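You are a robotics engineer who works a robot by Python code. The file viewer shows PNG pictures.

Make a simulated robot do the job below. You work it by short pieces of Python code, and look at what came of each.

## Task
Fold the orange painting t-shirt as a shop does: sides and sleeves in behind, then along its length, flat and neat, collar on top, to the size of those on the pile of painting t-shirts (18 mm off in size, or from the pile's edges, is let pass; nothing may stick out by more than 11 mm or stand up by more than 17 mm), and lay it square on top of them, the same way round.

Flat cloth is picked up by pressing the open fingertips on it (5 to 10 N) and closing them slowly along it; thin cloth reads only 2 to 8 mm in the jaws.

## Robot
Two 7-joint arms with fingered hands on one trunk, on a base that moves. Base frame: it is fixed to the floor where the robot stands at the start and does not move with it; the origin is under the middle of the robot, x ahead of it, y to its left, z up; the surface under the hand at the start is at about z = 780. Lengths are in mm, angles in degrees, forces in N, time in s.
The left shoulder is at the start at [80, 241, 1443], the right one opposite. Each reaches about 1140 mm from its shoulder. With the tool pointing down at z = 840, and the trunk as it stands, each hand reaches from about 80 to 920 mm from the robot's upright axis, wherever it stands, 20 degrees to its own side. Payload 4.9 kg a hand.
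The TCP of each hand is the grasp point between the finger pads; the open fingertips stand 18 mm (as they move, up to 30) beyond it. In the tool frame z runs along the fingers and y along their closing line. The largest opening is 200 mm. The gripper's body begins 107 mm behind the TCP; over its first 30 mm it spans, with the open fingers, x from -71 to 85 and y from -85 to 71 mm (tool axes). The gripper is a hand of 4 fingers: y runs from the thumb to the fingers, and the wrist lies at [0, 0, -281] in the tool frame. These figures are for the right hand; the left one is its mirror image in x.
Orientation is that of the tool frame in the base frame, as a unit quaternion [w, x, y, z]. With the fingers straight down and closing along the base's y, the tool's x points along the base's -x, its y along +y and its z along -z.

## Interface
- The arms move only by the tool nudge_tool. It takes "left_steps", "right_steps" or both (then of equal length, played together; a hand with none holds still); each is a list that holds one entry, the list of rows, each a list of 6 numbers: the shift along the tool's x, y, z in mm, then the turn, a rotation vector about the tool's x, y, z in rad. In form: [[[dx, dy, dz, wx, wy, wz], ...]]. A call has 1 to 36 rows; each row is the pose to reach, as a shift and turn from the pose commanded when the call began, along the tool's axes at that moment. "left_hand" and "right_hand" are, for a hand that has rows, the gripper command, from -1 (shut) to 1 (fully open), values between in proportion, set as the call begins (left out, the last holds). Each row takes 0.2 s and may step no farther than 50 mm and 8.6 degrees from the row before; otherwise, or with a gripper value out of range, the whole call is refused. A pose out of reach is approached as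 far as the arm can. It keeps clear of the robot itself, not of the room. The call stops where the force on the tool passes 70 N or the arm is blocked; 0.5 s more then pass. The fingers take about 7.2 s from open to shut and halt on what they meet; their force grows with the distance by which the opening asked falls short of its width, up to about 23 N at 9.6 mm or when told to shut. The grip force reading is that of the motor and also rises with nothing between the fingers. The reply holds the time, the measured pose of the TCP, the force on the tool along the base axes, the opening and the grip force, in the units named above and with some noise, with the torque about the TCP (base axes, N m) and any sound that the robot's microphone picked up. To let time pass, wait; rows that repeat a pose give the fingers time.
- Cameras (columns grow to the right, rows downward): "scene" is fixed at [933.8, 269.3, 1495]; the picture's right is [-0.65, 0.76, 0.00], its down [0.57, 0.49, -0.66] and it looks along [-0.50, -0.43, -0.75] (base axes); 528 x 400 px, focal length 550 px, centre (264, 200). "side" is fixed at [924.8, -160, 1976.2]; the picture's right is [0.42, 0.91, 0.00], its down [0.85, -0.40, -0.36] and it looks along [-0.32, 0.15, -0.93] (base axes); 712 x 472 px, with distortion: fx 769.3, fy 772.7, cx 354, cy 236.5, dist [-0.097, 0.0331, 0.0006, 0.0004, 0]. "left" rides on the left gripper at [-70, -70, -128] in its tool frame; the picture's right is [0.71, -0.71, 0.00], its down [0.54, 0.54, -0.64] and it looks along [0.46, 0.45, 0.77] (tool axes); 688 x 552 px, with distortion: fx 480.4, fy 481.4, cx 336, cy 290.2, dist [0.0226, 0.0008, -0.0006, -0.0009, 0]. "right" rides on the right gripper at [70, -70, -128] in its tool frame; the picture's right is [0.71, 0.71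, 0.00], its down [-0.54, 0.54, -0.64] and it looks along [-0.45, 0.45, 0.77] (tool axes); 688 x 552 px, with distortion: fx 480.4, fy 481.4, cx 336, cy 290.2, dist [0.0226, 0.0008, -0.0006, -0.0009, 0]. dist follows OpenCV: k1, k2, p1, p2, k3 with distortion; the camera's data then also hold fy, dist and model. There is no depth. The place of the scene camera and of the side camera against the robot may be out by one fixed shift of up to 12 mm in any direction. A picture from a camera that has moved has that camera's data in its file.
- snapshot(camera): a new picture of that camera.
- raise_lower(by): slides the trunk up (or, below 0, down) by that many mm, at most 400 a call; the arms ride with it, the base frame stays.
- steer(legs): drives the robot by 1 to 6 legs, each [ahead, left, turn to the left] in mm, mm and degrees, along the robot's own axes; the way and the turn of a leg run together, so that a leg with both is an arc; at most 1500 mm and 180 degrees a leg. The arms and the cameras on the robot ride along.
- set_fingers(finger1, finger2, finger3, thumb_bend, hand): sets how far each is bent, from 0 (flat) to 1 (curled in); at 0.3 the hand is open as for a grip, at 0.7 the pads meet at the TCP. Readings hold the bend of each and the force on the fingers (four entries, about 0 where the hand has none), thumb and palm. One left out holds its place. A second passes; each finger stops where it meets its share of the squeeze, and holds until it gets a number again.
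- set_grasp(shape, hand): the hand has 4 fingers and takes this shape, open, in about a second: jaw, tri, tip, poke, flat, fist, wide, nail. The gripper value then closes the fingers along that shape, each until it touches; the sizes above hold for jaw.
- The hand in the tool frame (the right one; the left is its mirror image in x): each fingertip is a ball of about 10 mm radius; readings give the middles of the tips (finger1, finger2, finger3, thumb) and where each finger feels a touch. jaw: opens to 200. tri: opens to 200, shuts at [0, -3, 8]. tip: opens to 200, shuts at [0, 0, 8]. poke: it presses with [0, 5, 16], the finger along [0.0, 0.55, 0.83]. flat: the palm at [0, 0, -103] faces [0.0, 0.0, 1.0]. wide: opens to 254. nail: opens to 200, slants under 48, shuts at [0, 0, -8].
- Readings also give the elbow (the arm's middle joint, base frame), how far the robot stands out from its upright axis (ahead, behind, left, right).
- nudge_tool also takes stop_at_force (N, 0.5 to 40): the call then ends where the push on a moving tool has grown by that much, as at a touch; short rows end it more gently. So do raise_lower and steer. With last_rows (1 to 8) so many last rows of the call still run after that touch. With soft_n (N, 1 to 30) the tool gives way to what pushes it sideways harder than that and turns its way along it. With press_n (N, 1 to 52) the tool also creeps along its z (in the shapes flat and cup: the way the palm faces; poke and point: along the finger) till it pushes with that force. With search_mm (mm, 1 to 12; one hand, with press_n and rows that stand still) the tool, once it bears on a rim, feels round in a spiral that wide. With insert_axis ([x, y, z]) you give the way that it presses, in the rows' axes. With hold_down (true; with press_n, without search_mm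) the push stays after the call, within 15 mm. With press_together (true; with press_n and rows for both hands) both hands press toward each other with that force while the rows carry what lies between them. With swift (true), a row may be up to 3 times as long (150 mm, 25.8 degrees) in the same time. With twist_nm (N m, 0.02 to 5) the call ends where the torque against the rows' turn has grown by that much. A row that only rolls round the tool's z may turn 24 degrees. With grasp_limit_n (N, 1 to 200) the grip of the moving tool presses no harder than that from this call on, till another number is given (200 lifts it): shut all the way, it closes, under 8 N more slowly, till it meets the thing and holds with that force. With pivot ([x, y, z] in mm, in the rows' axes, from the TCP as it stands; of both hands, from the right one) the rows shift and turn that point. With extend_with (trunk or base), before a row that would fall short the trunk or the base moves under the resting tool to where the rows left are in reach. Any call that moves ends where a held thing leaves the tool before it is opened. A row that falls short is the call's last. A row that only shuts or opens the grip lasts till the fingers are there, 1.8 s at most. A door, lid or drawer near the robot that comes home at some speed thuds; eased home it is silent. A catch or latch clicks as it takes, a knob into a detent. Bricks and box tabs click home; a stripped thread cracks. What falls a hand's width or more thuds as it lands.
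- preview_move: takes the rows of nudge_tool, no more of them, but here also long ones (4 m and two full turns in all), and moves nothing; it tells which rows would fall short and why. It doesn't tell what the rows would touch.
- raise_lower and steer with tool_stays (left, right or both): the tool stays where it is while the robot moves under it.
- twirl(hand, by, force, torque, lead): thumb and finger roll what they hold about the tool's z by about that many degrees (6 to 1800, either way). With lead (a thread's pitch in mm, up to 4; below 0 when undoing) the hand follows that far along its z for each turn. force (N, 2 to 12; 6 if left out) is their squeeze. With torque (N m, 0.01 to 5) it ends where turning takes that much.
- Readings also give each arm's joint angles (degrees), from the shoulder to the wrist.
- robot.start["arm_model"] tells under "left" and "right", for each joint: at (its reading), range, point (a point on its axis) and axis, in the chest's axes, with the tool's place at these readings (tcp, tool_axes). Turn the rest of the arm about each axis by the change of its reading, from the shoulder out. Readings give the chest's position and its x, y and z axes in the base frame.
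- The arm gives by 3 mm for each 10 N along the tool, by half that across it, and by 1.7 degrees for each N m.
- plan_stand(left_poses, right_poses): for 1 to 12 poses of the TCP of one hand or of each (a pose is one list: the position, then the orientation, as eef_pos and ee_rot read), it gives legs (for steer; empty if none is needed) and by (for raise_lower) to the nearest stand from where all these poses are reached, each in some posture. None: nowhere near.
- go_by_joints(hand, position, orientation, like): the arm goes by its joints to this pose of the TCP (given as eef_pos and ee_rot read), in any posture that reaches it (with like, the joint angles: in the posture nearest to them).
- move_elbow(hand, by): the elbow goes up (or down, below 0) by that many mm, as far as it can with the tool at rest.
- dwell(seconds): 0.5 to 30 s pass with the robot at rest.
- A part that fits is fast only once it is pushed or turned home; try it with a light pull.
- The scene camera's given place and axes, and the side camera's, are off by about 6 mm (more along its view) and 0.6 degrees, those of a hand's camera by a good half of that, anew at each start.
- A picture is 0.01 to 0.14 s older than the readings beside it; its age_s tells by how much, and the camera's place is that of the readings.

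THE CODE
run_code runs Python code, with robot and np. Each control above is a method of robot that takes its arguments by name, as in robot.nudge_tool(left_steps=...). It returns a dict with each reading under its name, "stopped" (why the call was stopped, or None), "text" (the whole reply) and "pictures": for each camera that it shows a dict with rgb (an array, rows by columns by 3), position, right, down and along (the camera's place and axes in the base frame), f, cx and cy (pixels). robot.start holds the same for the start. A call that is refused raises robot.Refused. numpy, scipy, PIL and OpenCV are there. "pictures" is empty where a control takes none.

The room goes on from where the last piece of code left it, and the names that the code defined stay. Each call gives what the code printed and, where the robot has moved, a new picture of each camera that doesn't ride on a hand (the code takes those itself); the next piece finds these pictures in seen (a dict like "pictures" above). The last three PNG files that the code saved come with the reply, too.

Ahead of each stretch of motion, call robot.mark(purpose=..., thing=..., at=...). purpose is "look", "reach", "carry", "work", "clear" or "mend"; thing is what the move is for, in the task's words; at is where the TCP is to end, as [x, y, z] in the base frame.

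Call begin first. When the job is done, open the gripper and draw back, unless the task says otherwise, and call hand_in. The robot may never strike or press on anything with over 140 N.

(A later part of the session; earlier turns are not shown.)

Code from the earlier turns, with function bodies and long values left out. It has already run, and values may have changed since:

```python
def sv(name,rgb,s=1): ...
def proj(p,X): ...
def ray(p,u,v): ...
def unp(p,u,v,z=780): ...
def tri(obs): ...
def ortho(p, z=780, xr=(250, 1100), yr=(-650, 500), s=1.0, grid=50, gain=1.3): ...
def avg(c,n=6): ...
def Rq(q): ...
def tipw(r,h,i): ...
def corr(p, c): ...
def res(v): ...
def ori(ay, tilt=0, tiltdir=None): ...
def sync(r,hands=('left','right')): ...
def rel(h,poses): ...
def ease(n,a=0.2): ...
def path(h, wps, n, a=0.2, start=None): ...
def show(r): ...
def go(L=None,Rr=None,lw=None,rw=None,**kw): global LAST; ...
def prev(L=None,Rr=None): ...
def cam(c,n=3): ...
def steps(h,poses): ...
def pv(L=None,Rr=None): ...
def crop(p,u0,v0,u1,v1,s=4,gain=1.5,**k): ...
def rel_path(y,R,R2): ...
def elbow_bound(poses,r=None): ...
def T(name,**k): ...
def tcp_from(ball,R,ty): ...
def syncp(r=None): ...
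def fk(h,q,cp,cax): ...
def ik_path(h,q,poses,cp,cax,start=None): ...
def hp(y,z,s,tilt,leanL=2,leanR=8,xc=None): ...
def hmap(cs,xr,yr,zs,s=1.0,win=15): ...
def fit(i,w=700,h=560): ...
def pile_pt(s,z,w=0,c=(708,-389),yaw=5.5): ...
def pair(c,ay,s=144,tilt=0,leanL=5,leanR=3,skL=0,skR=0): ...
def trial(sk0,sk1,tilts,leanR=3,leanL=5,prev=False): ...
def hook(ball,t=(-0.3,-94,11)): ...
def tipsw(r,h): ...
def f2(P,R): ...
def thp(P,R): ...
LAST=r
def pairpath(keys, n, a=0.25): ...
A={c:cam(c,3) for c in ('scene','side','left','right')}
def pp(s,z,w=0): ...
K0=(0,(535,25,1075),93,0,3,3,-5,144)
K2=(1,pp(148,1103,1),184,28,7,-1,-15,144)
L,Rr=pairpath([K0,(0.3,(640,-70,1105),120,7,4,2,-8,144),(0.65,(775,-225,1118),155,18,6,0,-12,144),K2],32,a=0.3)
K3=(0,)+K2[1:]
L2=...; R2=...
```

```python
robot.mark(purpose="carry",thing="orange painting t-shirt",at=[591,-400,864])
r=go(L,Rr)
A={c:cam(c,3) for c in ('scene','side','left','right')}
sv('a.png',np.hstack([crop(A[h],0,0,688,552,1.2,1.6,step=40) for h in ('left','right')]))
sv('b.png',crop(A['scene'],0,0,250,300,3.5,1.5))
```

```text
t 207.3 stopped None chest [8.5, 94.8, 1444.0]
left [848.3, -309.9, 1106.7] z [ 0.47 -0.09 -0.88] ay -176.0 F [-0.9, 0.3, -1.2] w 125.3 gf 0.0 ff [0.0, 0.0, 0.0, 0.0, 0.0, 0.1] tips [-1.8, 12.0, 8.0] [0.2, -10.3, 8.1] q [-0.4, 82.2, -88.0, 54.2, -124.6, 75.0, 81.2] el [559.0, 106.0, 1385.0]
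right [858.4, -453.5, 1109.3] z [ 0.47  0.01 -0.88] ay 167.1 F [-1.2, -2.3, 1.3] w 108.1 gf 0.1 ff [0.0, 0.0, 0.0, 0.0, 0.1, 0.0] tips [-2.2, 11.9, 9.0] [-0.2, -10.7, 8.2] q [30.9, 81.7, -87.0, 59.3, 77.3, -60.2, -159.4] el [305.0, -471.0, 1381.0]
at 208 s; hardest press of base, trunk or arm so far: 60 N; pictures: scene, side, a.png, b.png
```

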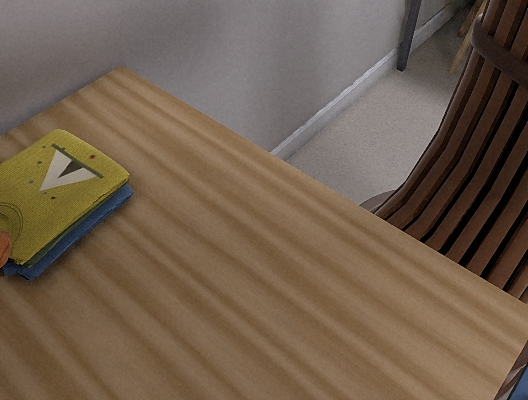

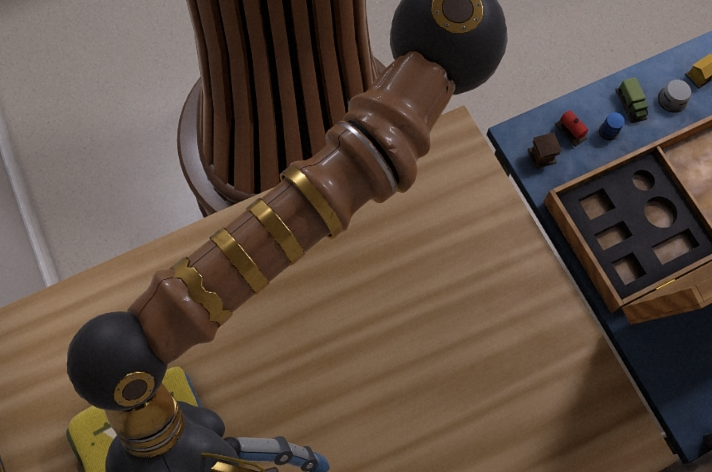

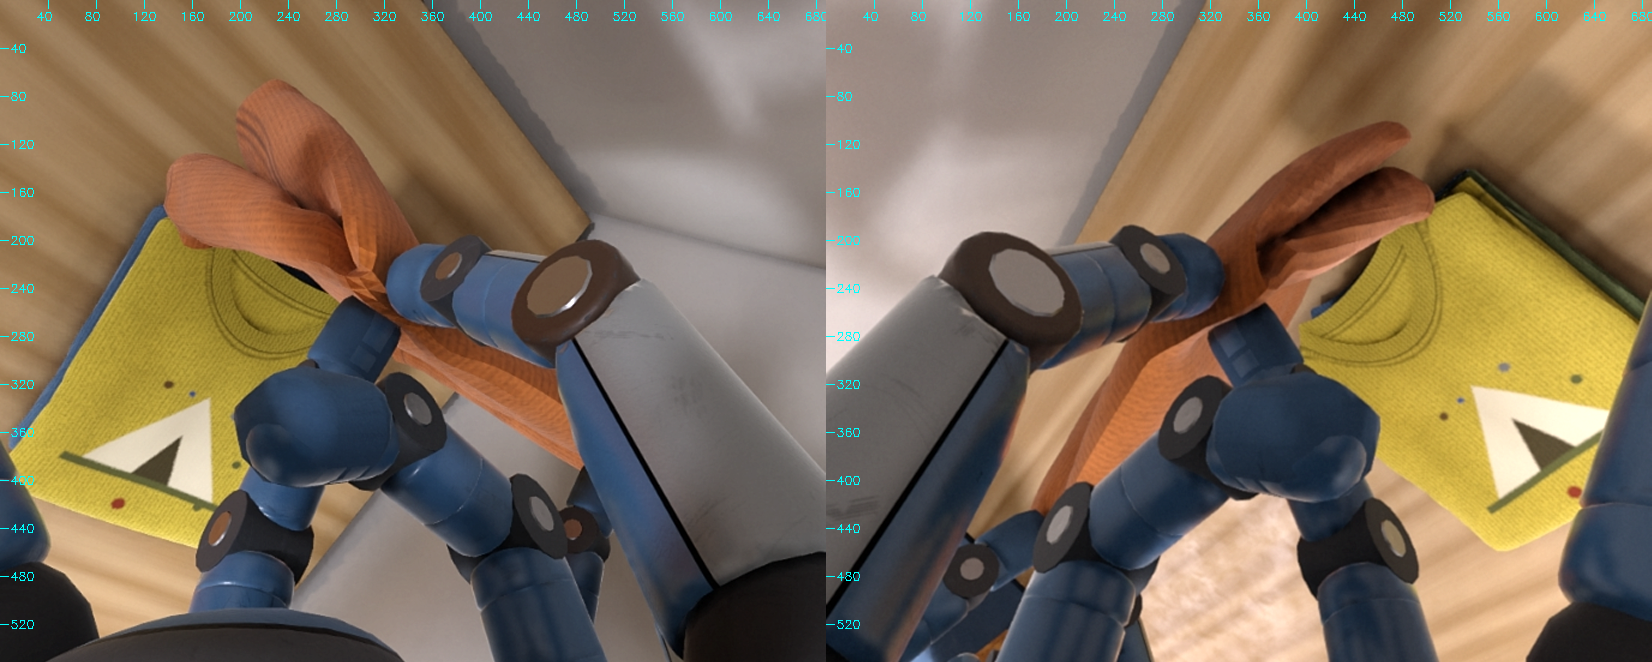

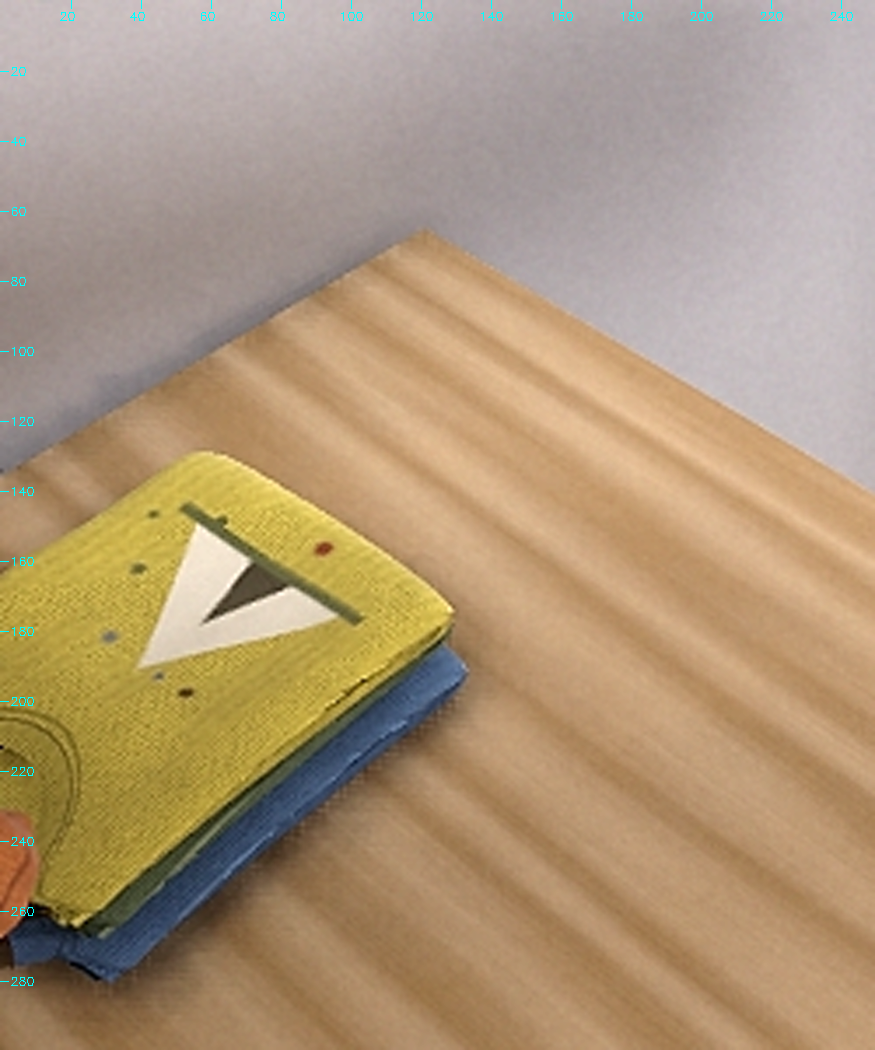

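```python
sv('a.png',np.hstack([ortho(A[c],z,(740,940),(-520,-250),3,25,1.4) for c,z in (('left',865),('right',878))]))
sv('b.png',np.hstack([ortho(A[c],837,(570,870),(-520,-250),3,25,1.3) for c in ('left','right')]))
T('hemL',left=(140,165),scene=(10,245))
```

```text
hemL [ 819.4 -270.4  902. ] [[-3.2, 3.1], [-2.1, 1.3]]
at 208 s; hardest press of base, trunk or arm so far: 60 N; pictures: a.png, b.png
```

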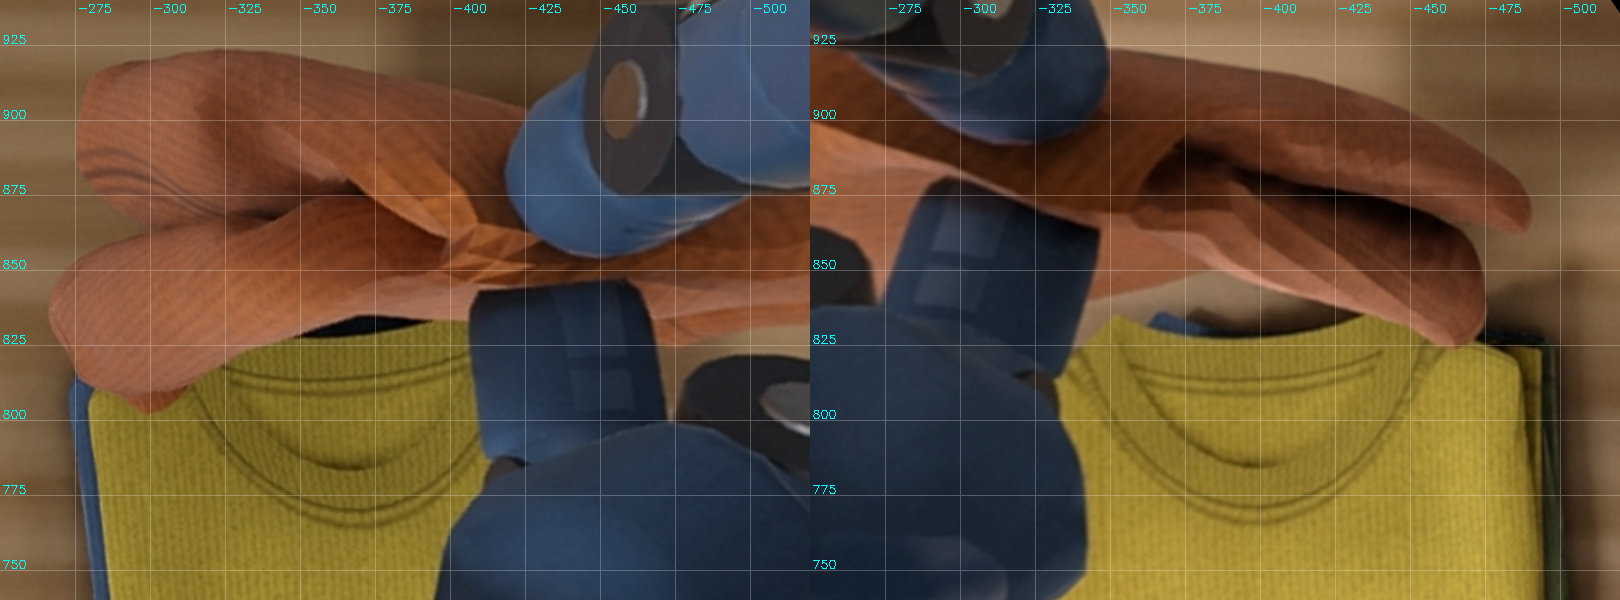

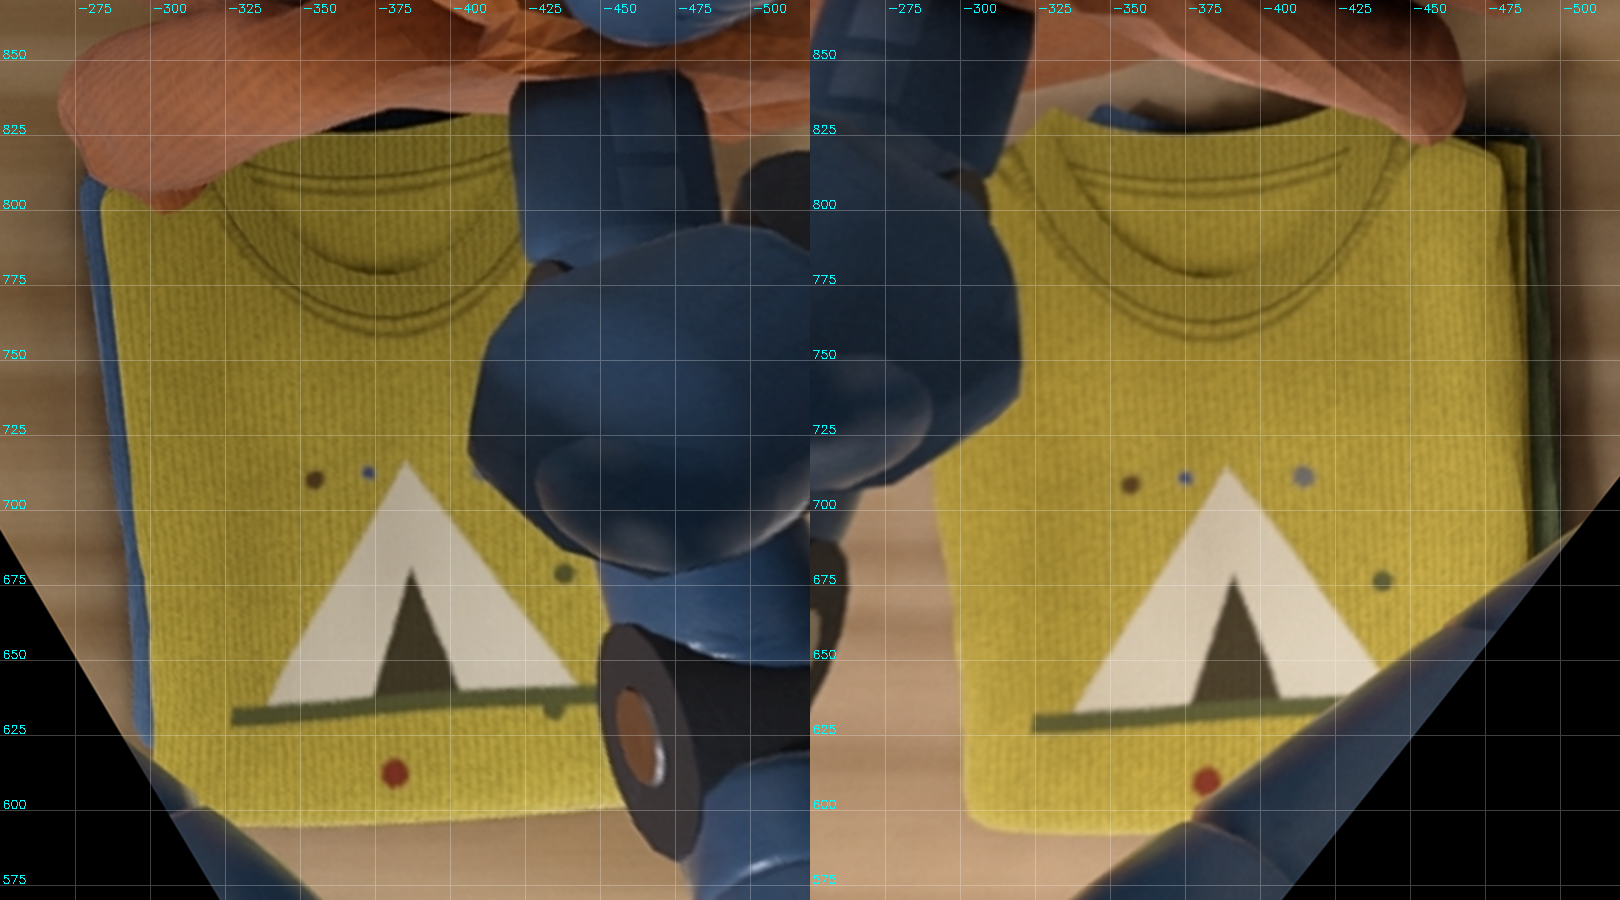

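```python
K0=(0,pp(148,1103,1),184,28,7,-1,-15,144)
L,Rr=pairpath([K0,(0.22,pp(152,1080,-3),184,31,7,-1,-15,144),(0.55,pp(118,1064,-3),184,33,7,-1,-15,144),(1,pp(62,1032,-2),184,35,7,-1,-15,144)],14,a=0.2)
print(steps('left',L),steps('right',Rr),elbow_bound(Rr),pv(L,Rr))
r=go(L,Rr)
A={c:cam(c,3) for c in ('scene','side','left','right')}
sv('a.png',np.hstack([crop(A[h],0,0,688,552,1.2,1.6,step=40) for h in ('left','right')]))
sv('b.png',crop(A['scene'],0,0,250,300,3.5,1.5))
```

```text
(12.2, 1.1) (12.2, 1.1) -542 every row is in reach
t 211.1 stopped None chest [7.3, 94.3, 1443.5]
left [762.3, -318.2, 1035.2] z [ 0.57 -0.07 -0.82] ay -176.4 F [0.0, -1.1, 0.9] w 125.3 gf 0.0 ff [0.0, 0.1, 0.0, 0.0, 0.0, 0.0] tips [-1.8, 12.0, 8.0] [0.2, -10.3, 8.1] q [0.2, 77.4, -95.2, 68.9, -136.2, 78.1, 98.5] el [554.0, 113.0, 1342.0]
right [771.4, -462.2, 1037.2] z [ 0.57  0.03 -0.82] ay 166.0 F [-0.5, -1.5, 1.0] w 108.1 gf 0.0 ff [0.0, 0.0, 0.0, 0.0, 0.1, 0.0] tips [-2.2, 11.9, 9.0] [-0.2, -10.7, 8.2] q [47.0, 74.7, -93.2, 81.1, 65.7, -50.8, -149.9] el [200.0, -534.0, 1323.0]
at 212 s; hardest press of base, trunk or arm so far: 60 N; pictures: scene, side, a.png, b.png
```

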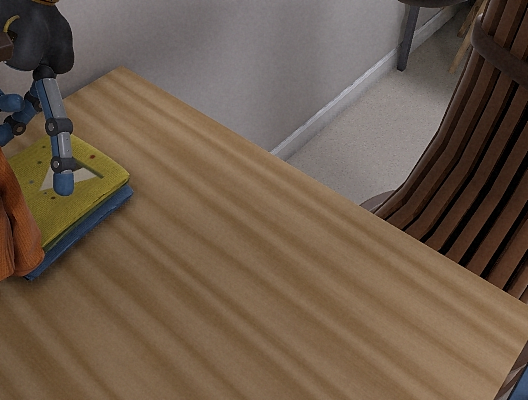

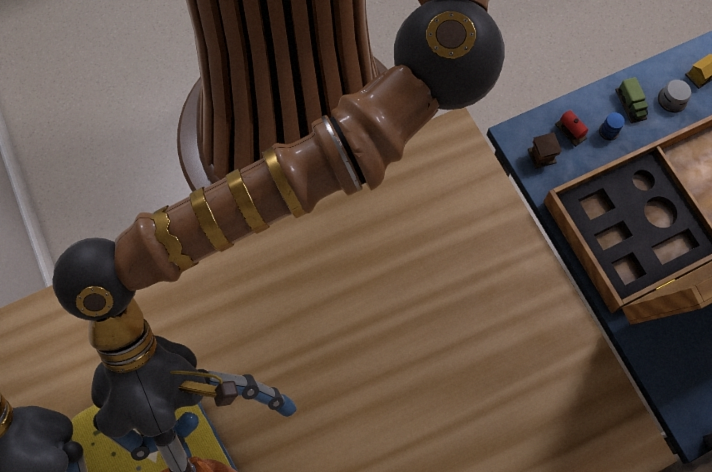

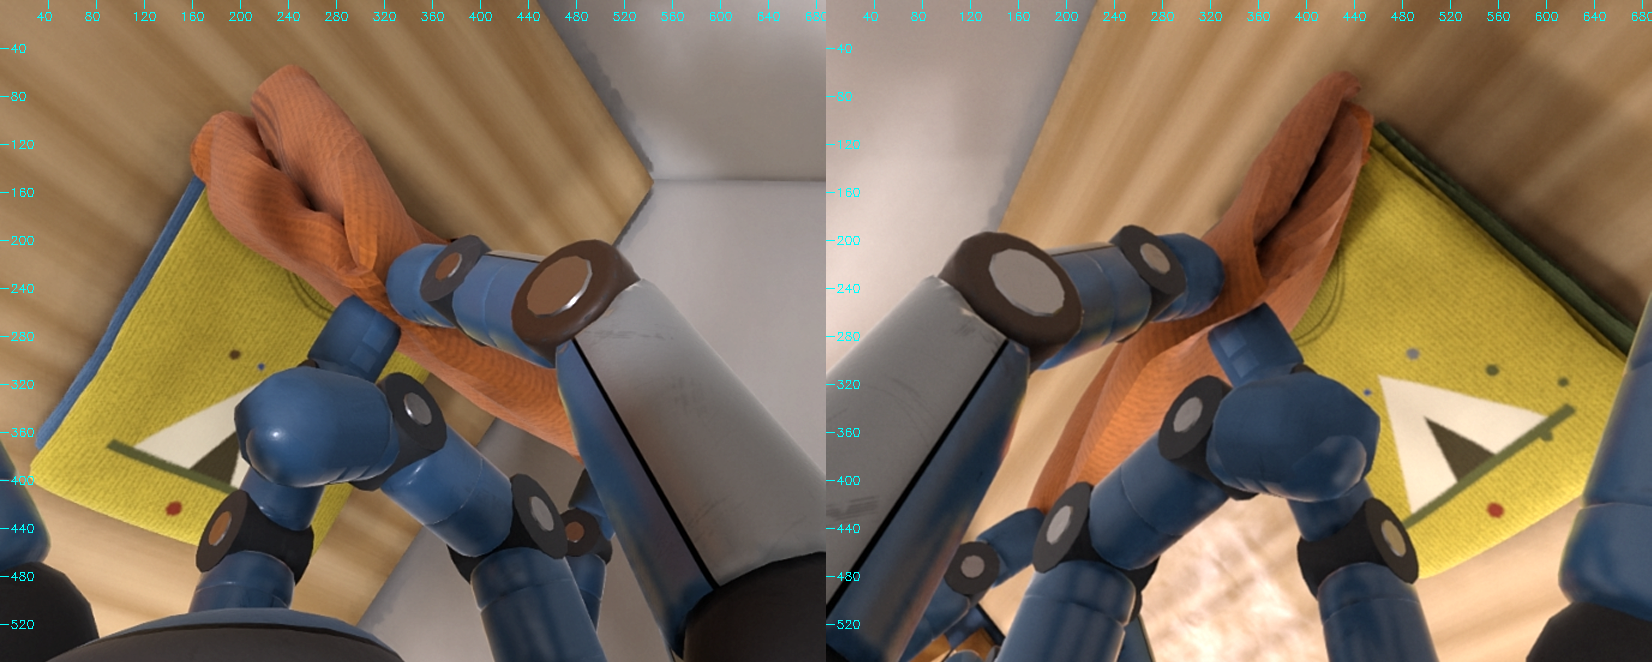

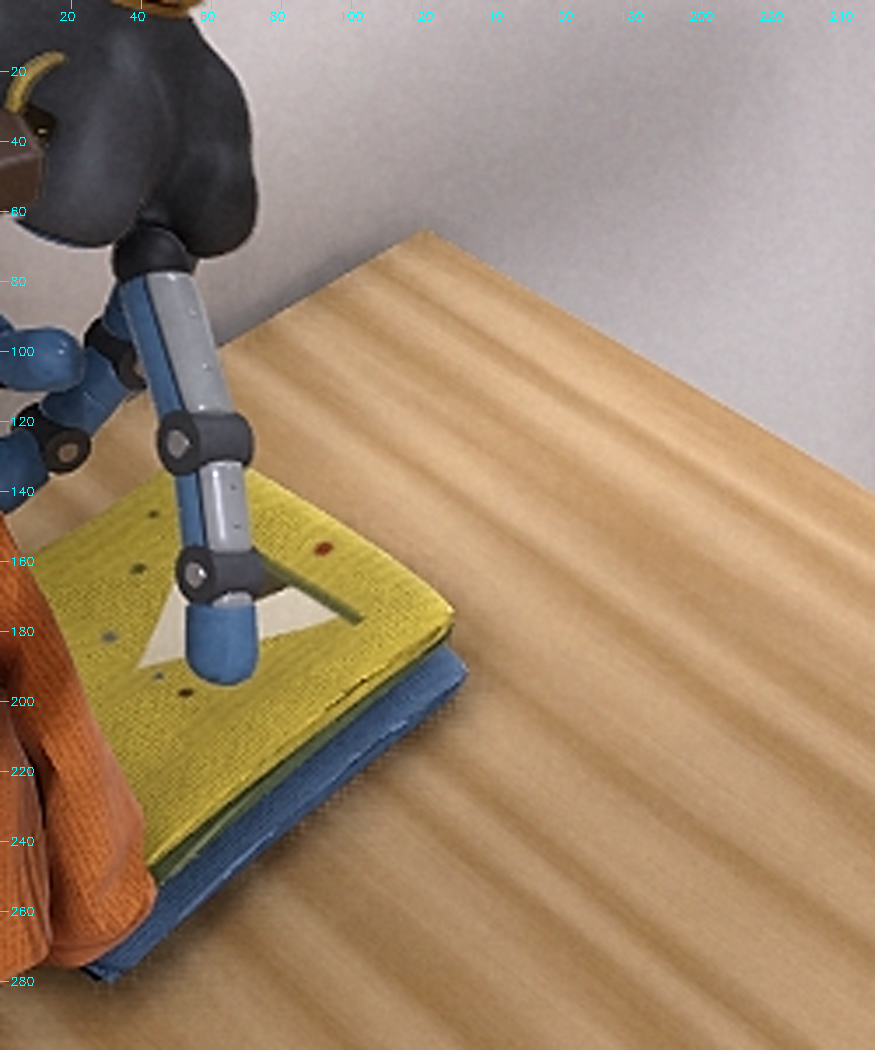

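```python
sv('a.png',np.hstack([ortho(A[c],z,(720,920),(-520,-240),3,25,1.4) for c,z in (('left',845),('right',845))]))
sv('b.png',crop(cam('scene',8),0,170,100,300,7,1.5,step=10))
T('hemL lip',left=(159,130),scene=(44,256))
print(A['left']['position'],A['right']['position'])
```

```text
hemL lip [ 784.5 -271.8  840.2] [[-0.7, 0.2], [-0.3, 0.1]]
[ 745.18868838 -234.29845093 1172.80288876] [ 742.22804815 -549.50951249 1167.84327943]
at 212 s; hardest press of base, trunk or arm so far: 60 N; pictures: a.png, b.png
```

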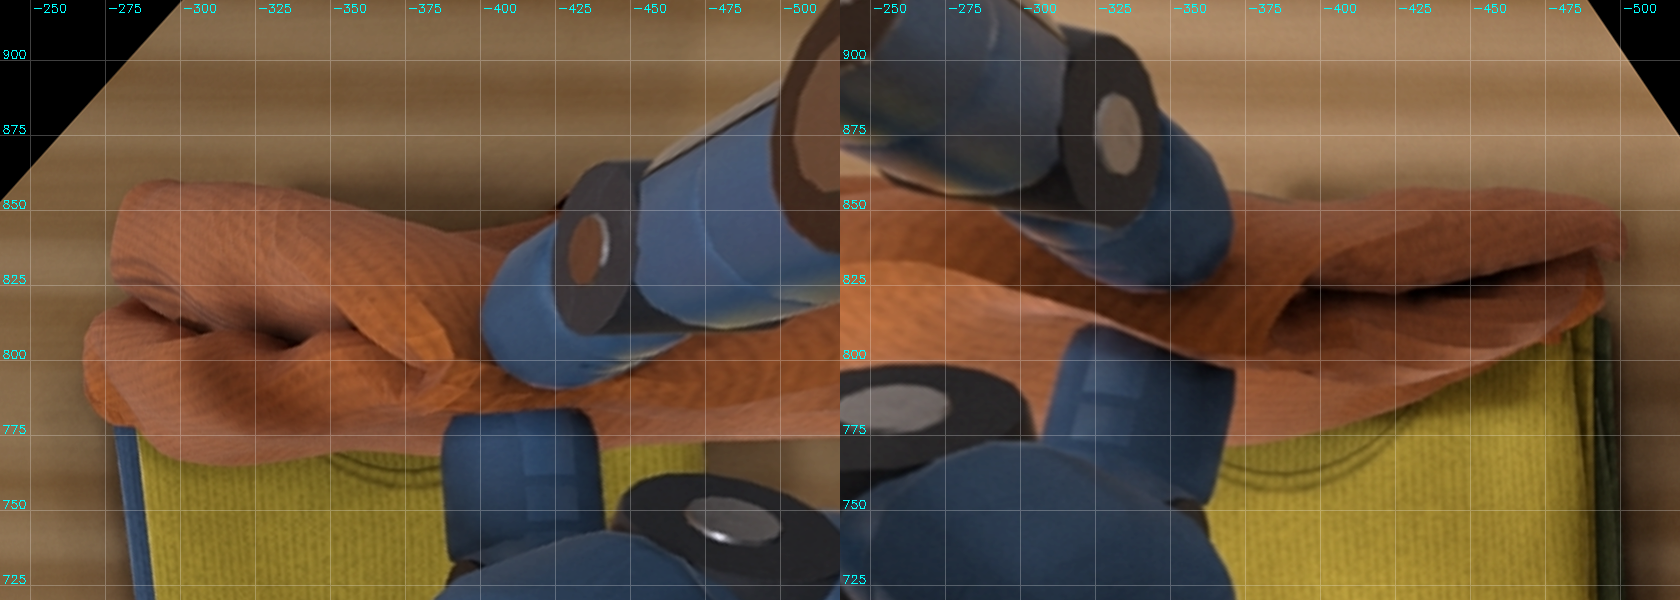

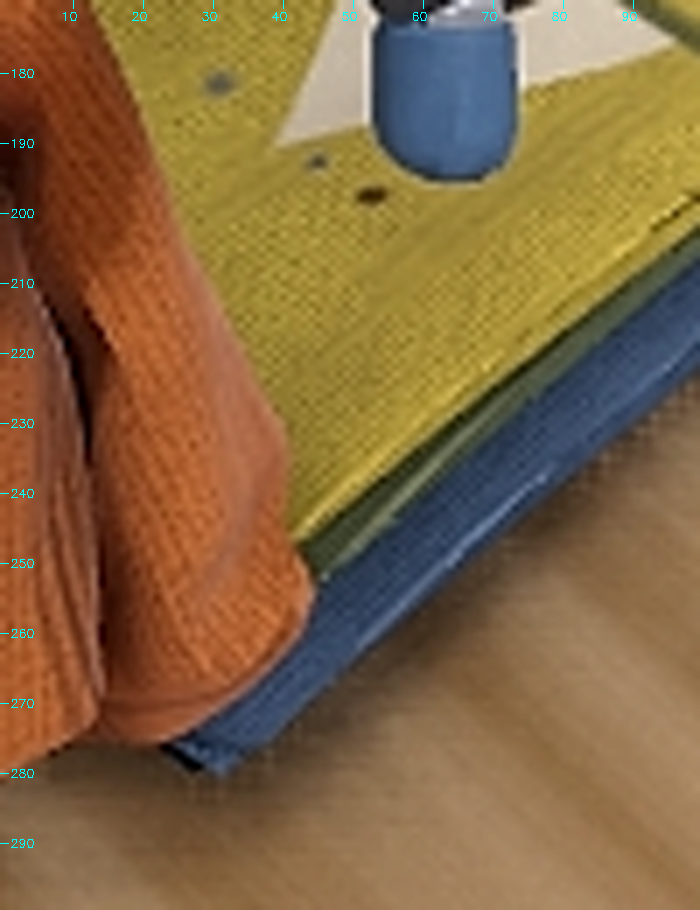

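```python
def unpy(p,u,v,y):
    d=ray(p,u,v); return p['position']+d*(y-p['position'][1])/d[1]
for nm,uv,y in (('hem bottom a',(22,276),-270),('hem bottom b',(33,270),-268),('hem bottom c',(12,273),-278),('bulge',(41,234),-285),('shoulder',(8,275),-278),('notch',(41,246),-283)):
    print(nm,np.round(unpy(A['scene'],*uv,y)))
sv('a.png',np.hstack([crop(cam('left',6),130,30,430,330,2.8,1.5,step=20),crop(cam('right',6),260,30,560,330,2.8,1.5,step=20)]))
```

```text
hem bottom a [ 824. -270.  835.]
hem bottom b [ 807. -268.  834.]
hem bottom c [ 831. -278.  844.]
bulge [ 770. -285.  867.]
shoulder [ 837. -278.  846.]
notch [ 778. -283.  848.]
at 212 s; hardest press of base, trunk or arm so far: 60 N; pictures: a.png
```

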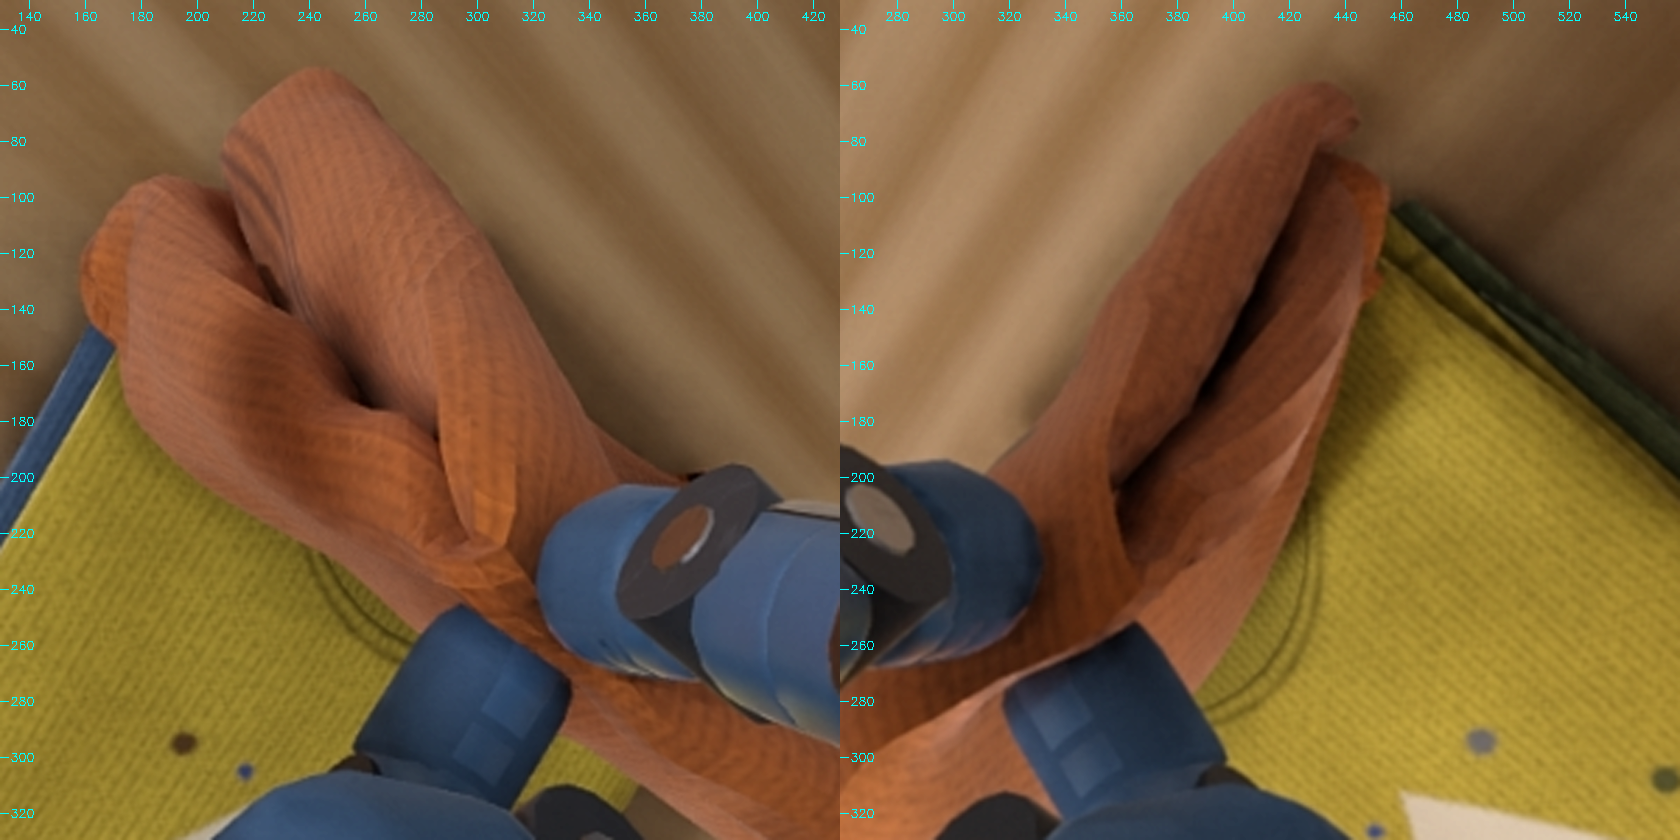

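```python
K0=(0,pp(62,1032,-2),184,35,7,-1,-15,144)
keys=[K0,(0.3,pp(20,1019,-1),184,35,9,-4,-15,144),(0.65,pp(-22,991,0),184,35,10,-5,-15,144),(1,pp(-62,956,0),184,35,10,-5,-15,144)]
L,Rr=pairpath(keys,11,a=0.2)
L2,R2=pairpath([(0,)+keys[-1][1:],(0.45,pp(-97,916,0),184,38,9,-4,-15,144),(0.78,pp(-116,883,0),184,40,8,-2,-15,144),(1,pp(-124,860,0),184,40,7,-1,-15,144)],10)
sq=Rr[1::3]+R2[0::3]
for p,o in zip(sq,ik_path('right',LAST['right_joint angles'],sq,LAST['chest position'],LAST['chest axes'])): print(np.round(p[0]),o, elbow_bound([p]))
print(pv(L+L2,Rr+R2),LAST['stands out'])
```

```text
[ 753. -462. 1034.] (array([  49.,   74.,  -95.,   84.,   62.,  -51., -146.]), array([ 189., -542., 1318.]), 0) -551
[ 712. -464. 1015.] (array([  54.,   73.,  -97.,   91.,   55.,  -52., -141.]), array([ 153., -554., 1305.]), 0) -565
[ 675. -466.  987.] (array([  58.,   71., -100.,   96.,   51.,  -51., -139.]), array([ 119., -559., 1287.]), 0) -574
[ 649. -468.  963.] (array([  62.,   69., -103.,   98.,   48.,  -50., -139.]), array([  94., -560., 1272.]), 0) -579
[ 645. -468.  959.] (array([  62.,   68., -103.,   98.,   47.,  -50., -139.]), array([  89., -560., 1269.]), 0) -580
[ 618. -470.  929.] (array([  67.,   65., -106.,  100.,   44.,  -45., -140.]), array([  53., -556., 1245.]), 0) -584
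[ 596. -472.  893.] (array([  71.,   63., -110.,   99.,   43.,  -39., -143.]), array([  24., -548., 1225.]), 0) -585
[ 586. -473.  866.] (array([  72.,   62., -112.,   96.,   45.,  -35., -146.]), array([  19., -545., 1218.]), 0) -583
every row is in reach [960.0, 300.0, 320.0, 610.0]
at 212 s; hardest press of base, trunk or arm so far: 60 N; pictures: scene, side
```

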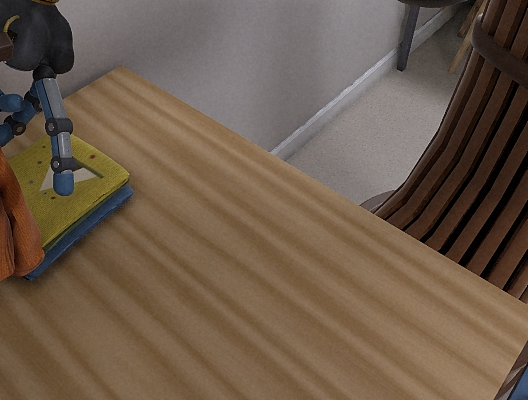

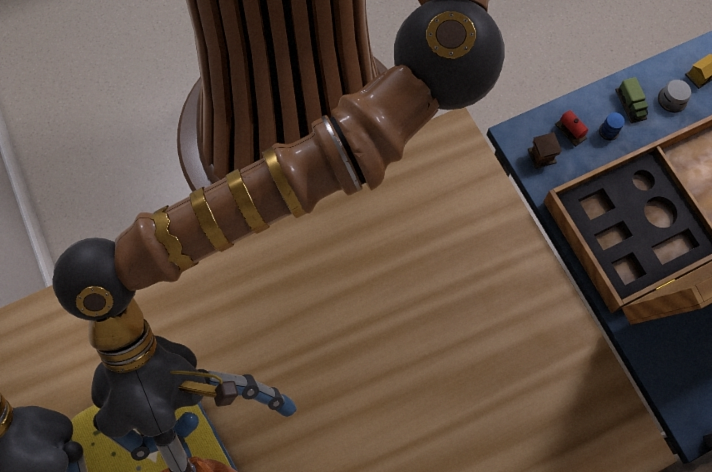

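```python
r=robot.move_elbow(hand='right',by=-70); LAST=r; show(r); print(r['stands out'])
keys=[K0,(0.3,pp(20,1019,-1),184,35,8,-3,-15,144),(0.65,pp(-22,991,0),184,36,8,-3,-15,144),(1,pp(-62,956,0),184,37,8,-3,-15,144)]
L,Rr=pairpath(keys,11,a=0.2)
L2,R2=pairpath([(0,)+keys[-1][1:],(0.45,pp(-97,916,0),184,38,8,-3,-15,144),(0.78,pp(-116,883,0),184,40,8,-2,-15,144),(1,pp(-124,860,0),184,40,7,-1,-15,144)],10)
sq=Rr[1::3]+R2[0::3]
for p,o in zip(sq,ik_path('right',LAST['right_joint angles'],sq,LAST['chest position'],LAST['chest axes'])): print(np.round(p[0]),o, elbow_bound([p]))
print(pv(L+L2,Rr+R2))
```

```text
t 213.0 stopped None chest [7.2, 94.5, 1444.5]
left [761.6, -318.4, 1034.7] z [ 0.58 -0.08 -0.81] ay -176.2 F [0.7, -0.9, 0.4] w 125.3 gf 0.0 ff [0.0, 0.0, 0.1, 0.0, 0.0, 0.1] tips [-1.8, 12.0, 8.0] [0.2, -10.3, 8.1] q [0.4, 77.3, -95.4, 69.2, -136.7, 77.9, 99.1] el [554.0, 114.0, 1342.0]
right [771.7, -463.0, 1037.6] z [ 0.57  0.03 -0.82] ay 165.5 F [-0.9, -0.5, 1.1] w 108.1 gf 0.0 ff [0.0, 0.1, 0.1, 0.0, 0.1, 0.0] tips [-2.2, 11.9, 9.0] [-0.2, -10.7, 8.2] q [46.7, 64.8, -81.0, 81.2, 57.4, -59.4, -155.5] el [192.0, -512.0, 1260.0]
[960.0, 300.0, 320.0, 600.0]
[ 753. -462. 1034.] (array([  49.,   64.,  -82.,   84.,   55.,  -60., -154.]), array([ 181., -518., 1252.]), 0) -550
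[ 712. -464. 1015.] (array([  55.,   61.,  -85.,   91.,   51.,  -60., -152.]), array([ 140., -525., 1232.]), 0) -566
[ 675. -466.  987.] (array([  61.,   58.,  -89.,   95.,   48.,  -59., -152.]), array([  98., -524., 1207.]), 0) -576
[ 648. -468.  962.] (array([  65.,   55.,  -92.,   98.,   46.,  -57., -153.]), array([  68., -519., 1189.]), 0) -581
[ 645. -468.  959.] (array([  66.,   55.,  -92.,   98.,   46.,  -57., -153.]), array([  64., -518., 1187.]), 0) -581
[ 618. -470.  929.] (array([  70.,   52.,  -96.,   99.,   44.,  -54., -155.]), array([  33., -509., 1168.]), 0) -584
[ 596. -472.  893.] (array([  75.,   50., -100.,   98.,   43.,  -49., -159.]), array([   3., -495., 1148.]), 0) -585
[ 586. -473.  866.] (array([  77.,   49., -102.,   96.,   45.,  -45., -162.]), array([  -4., -490., 1143.]), 0) -582
every row is in reach
at 213 s; hardest press of base, trunk or arm so far: 60 N; pictures: scene, side
```

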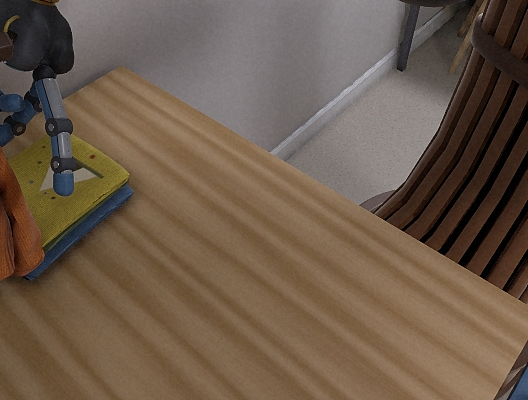

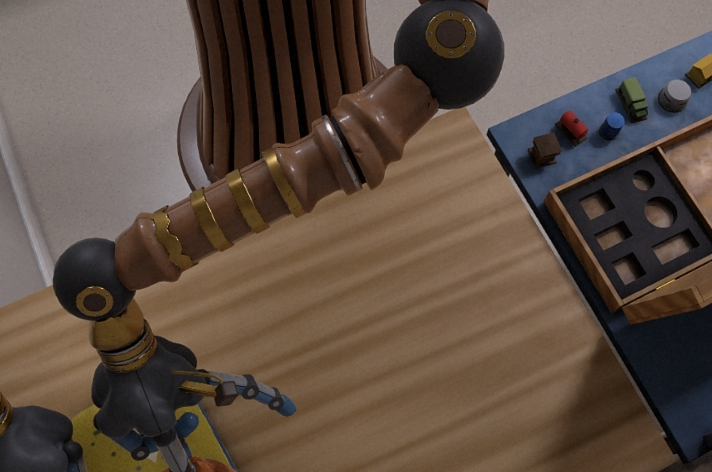

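```python
r=go(L,Rr)
A={c:cam(c,4) for c in ('scene','side','left','right')}
sv('a.png',np.hstack([crop(A[h],0,0,688,552,1.2,1.5,step=40) for h in ('left','right')]))
sv('b.png',crop(A['scene'],0,90,160,300,5,1.5,step=20))
sv('c.png',np.hstack([ortho(A[c],z,(620,900),(-530,-240),2.8,25,1.4) for c,z in (('left',850),('right',850))]))
```

```text
t 217.5 stopped None chest [5.9, 94.5, 1444.5]
left [637.9, -324.3, 959.0] z [ 0.6  -0.09 -0.79] ay -176.2 F [0.5, -1.1, 1.9] w 125.3 gf 0.0 ff [0.0, 0.1, 0.0, 0.0, 0.0, 0.0] tips [-1.8, 12.0, 8.0] [0.2, -8.7, 8.2] q [-2.4, 70.9, -100.4, 79.1, -145.2, 83.4, 113.4] el [531.0, 102.0, 1291.0]
right [647.7, -469.2, 961.3] z [ 0.6  -0.01 -0.8 ] ay 165.1 F [-1.2, -1.8, -0.2] w 108.1 gf 0.0 ff [0.0, 0.0, 0.0, 0.1, 0.1, 0.0] tips [-2.2, 11.9, 9.0] [-0.2, -10.7, 8.2] q [65.4, 55.4, -91.5, 98.2, 45.9, -57.7, -153.0] el [64.0, -517.0, 1190.0]
at 218 s; hardest press of base, trunk or arm so far: 60 N; pictures: scene, side, a.png, b.png, c.png
```

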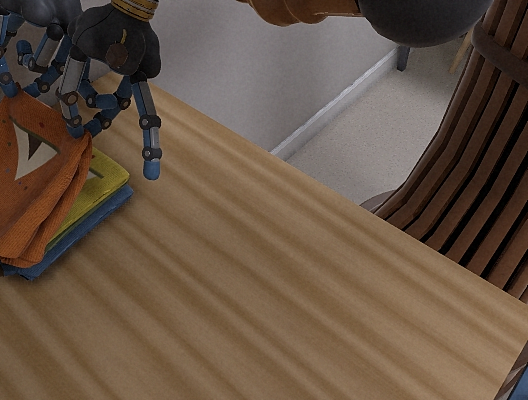

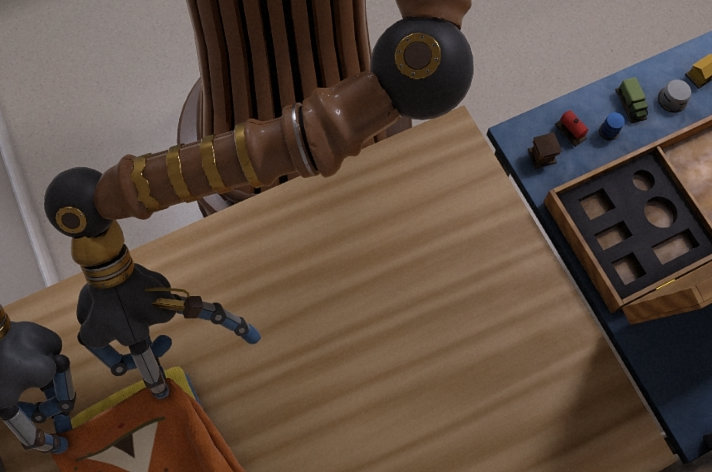

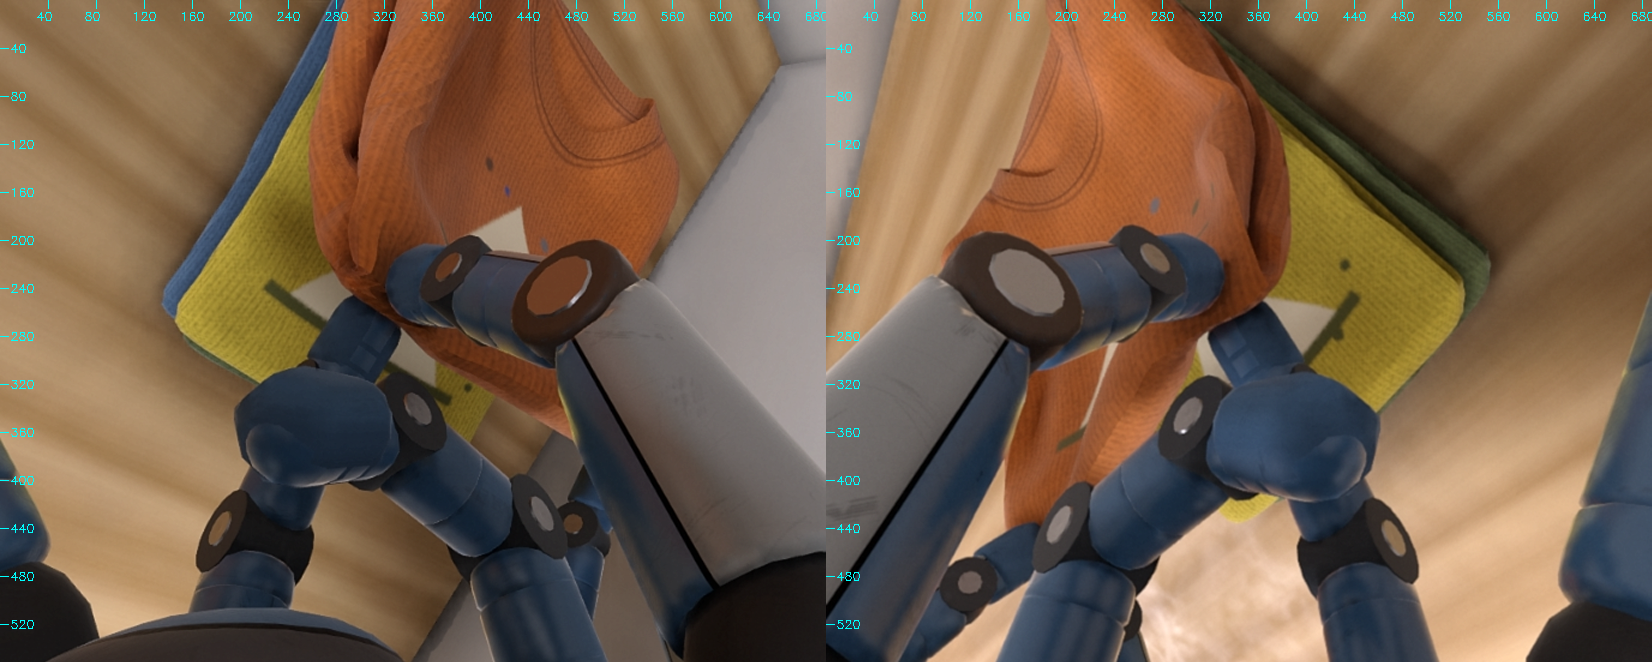

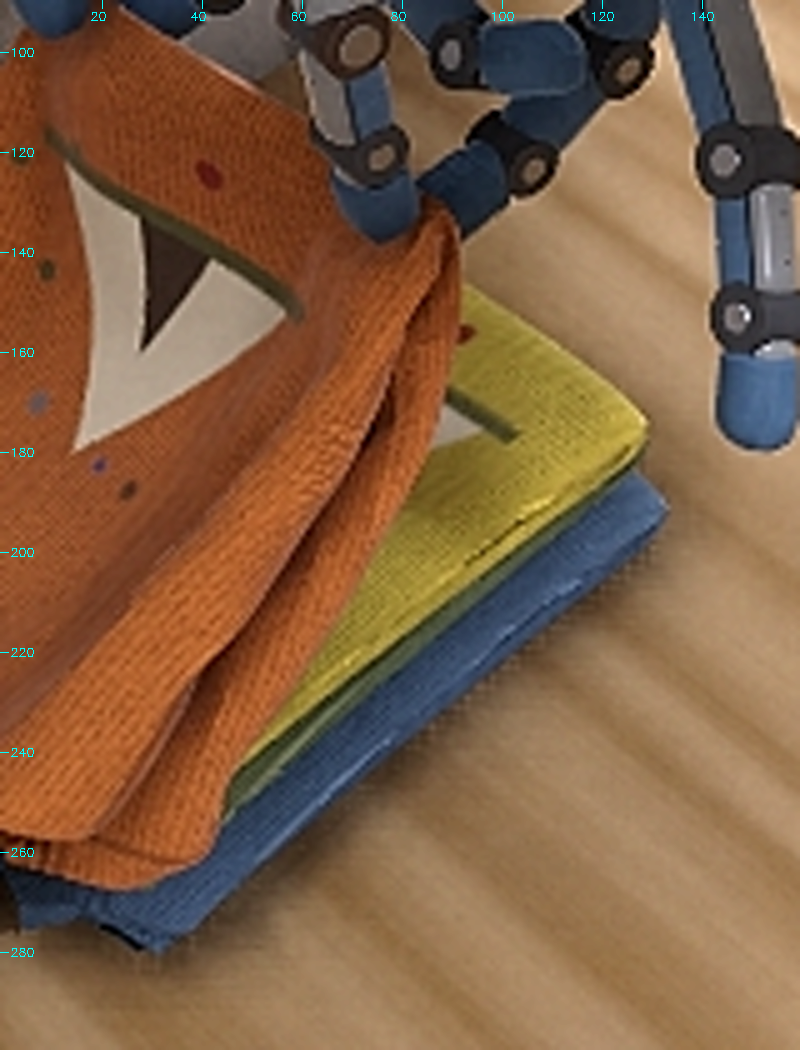

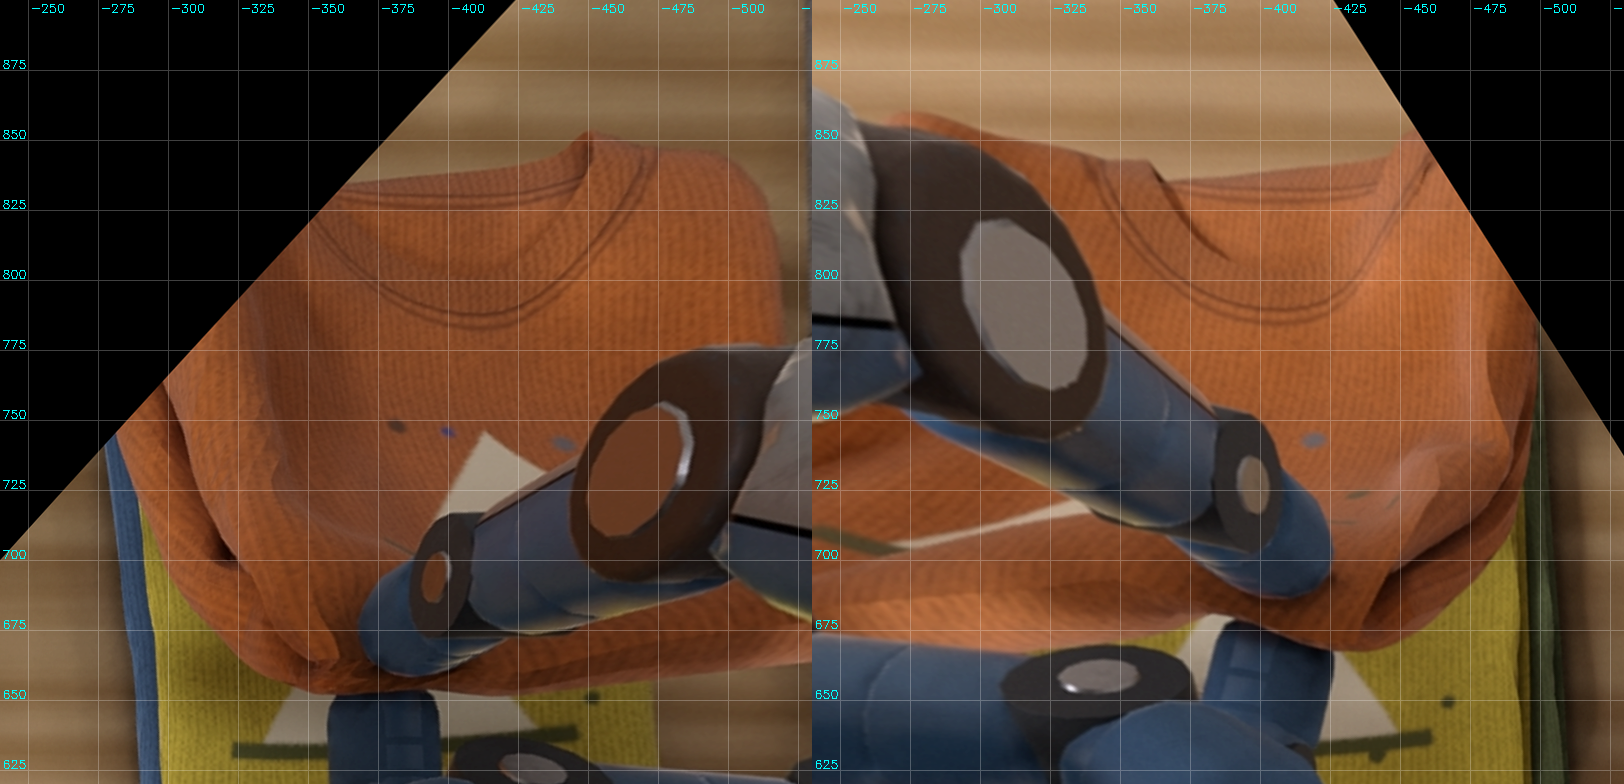

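```python
sv('a.png',crop(A['side'],20,350,260,472,6,1.7,step=10))
sv('b.png',crop(A['scene'],0,90,110,210,8,1.5,step=10))
T('apex',left=(434,172),scene=(14.5,180))
T('blue dot',left=(422.5,159),scene=(19.3,182.6))
T('brown dot',left=(407.5,136.5),scene=(25,187.5))
T('grey dot',left=(453,204),scene=(7.5,170),right=(273,171))
T('bar left',scene=(59.5,153),right=(193,374))
T('collar tip R',left=(543,82),right=(186,0))
T('neck',left=(492,134),right=(226,100))
```

```text
apex [ 736.  -399.8  871.3] [[2.7, 0.6], [0.9, 0.7]]
blue dot [ 734.9 -386.7  873.5] [[3.3, 0.7], [1.1, 0.7]]
brown dot [ 735.7 -368.8  875.8] [[3.6, 0.6], [1.2, 0.7]]
grey dot [ 732.1 -428.4  869.3] [[3.1, 2.9], [0.2, 1.5], [-0.3, 2.0]]
bar left [ 678.8 -338.7  927.4] [[0.4, -0.1], [-0.5, -1.0]]
collar tip R [ 858.8 -454.   843.4] [[-0.2, 0.1], [-0.3, -0.2]]
neck [ 792.4 -431.7  854.9] [[-0.4, 0.3], [-0.5, -0.3]]
at 218 s; hardest press of base, trunk or arm so far: 60 N; pictures: a.png, b.png
```

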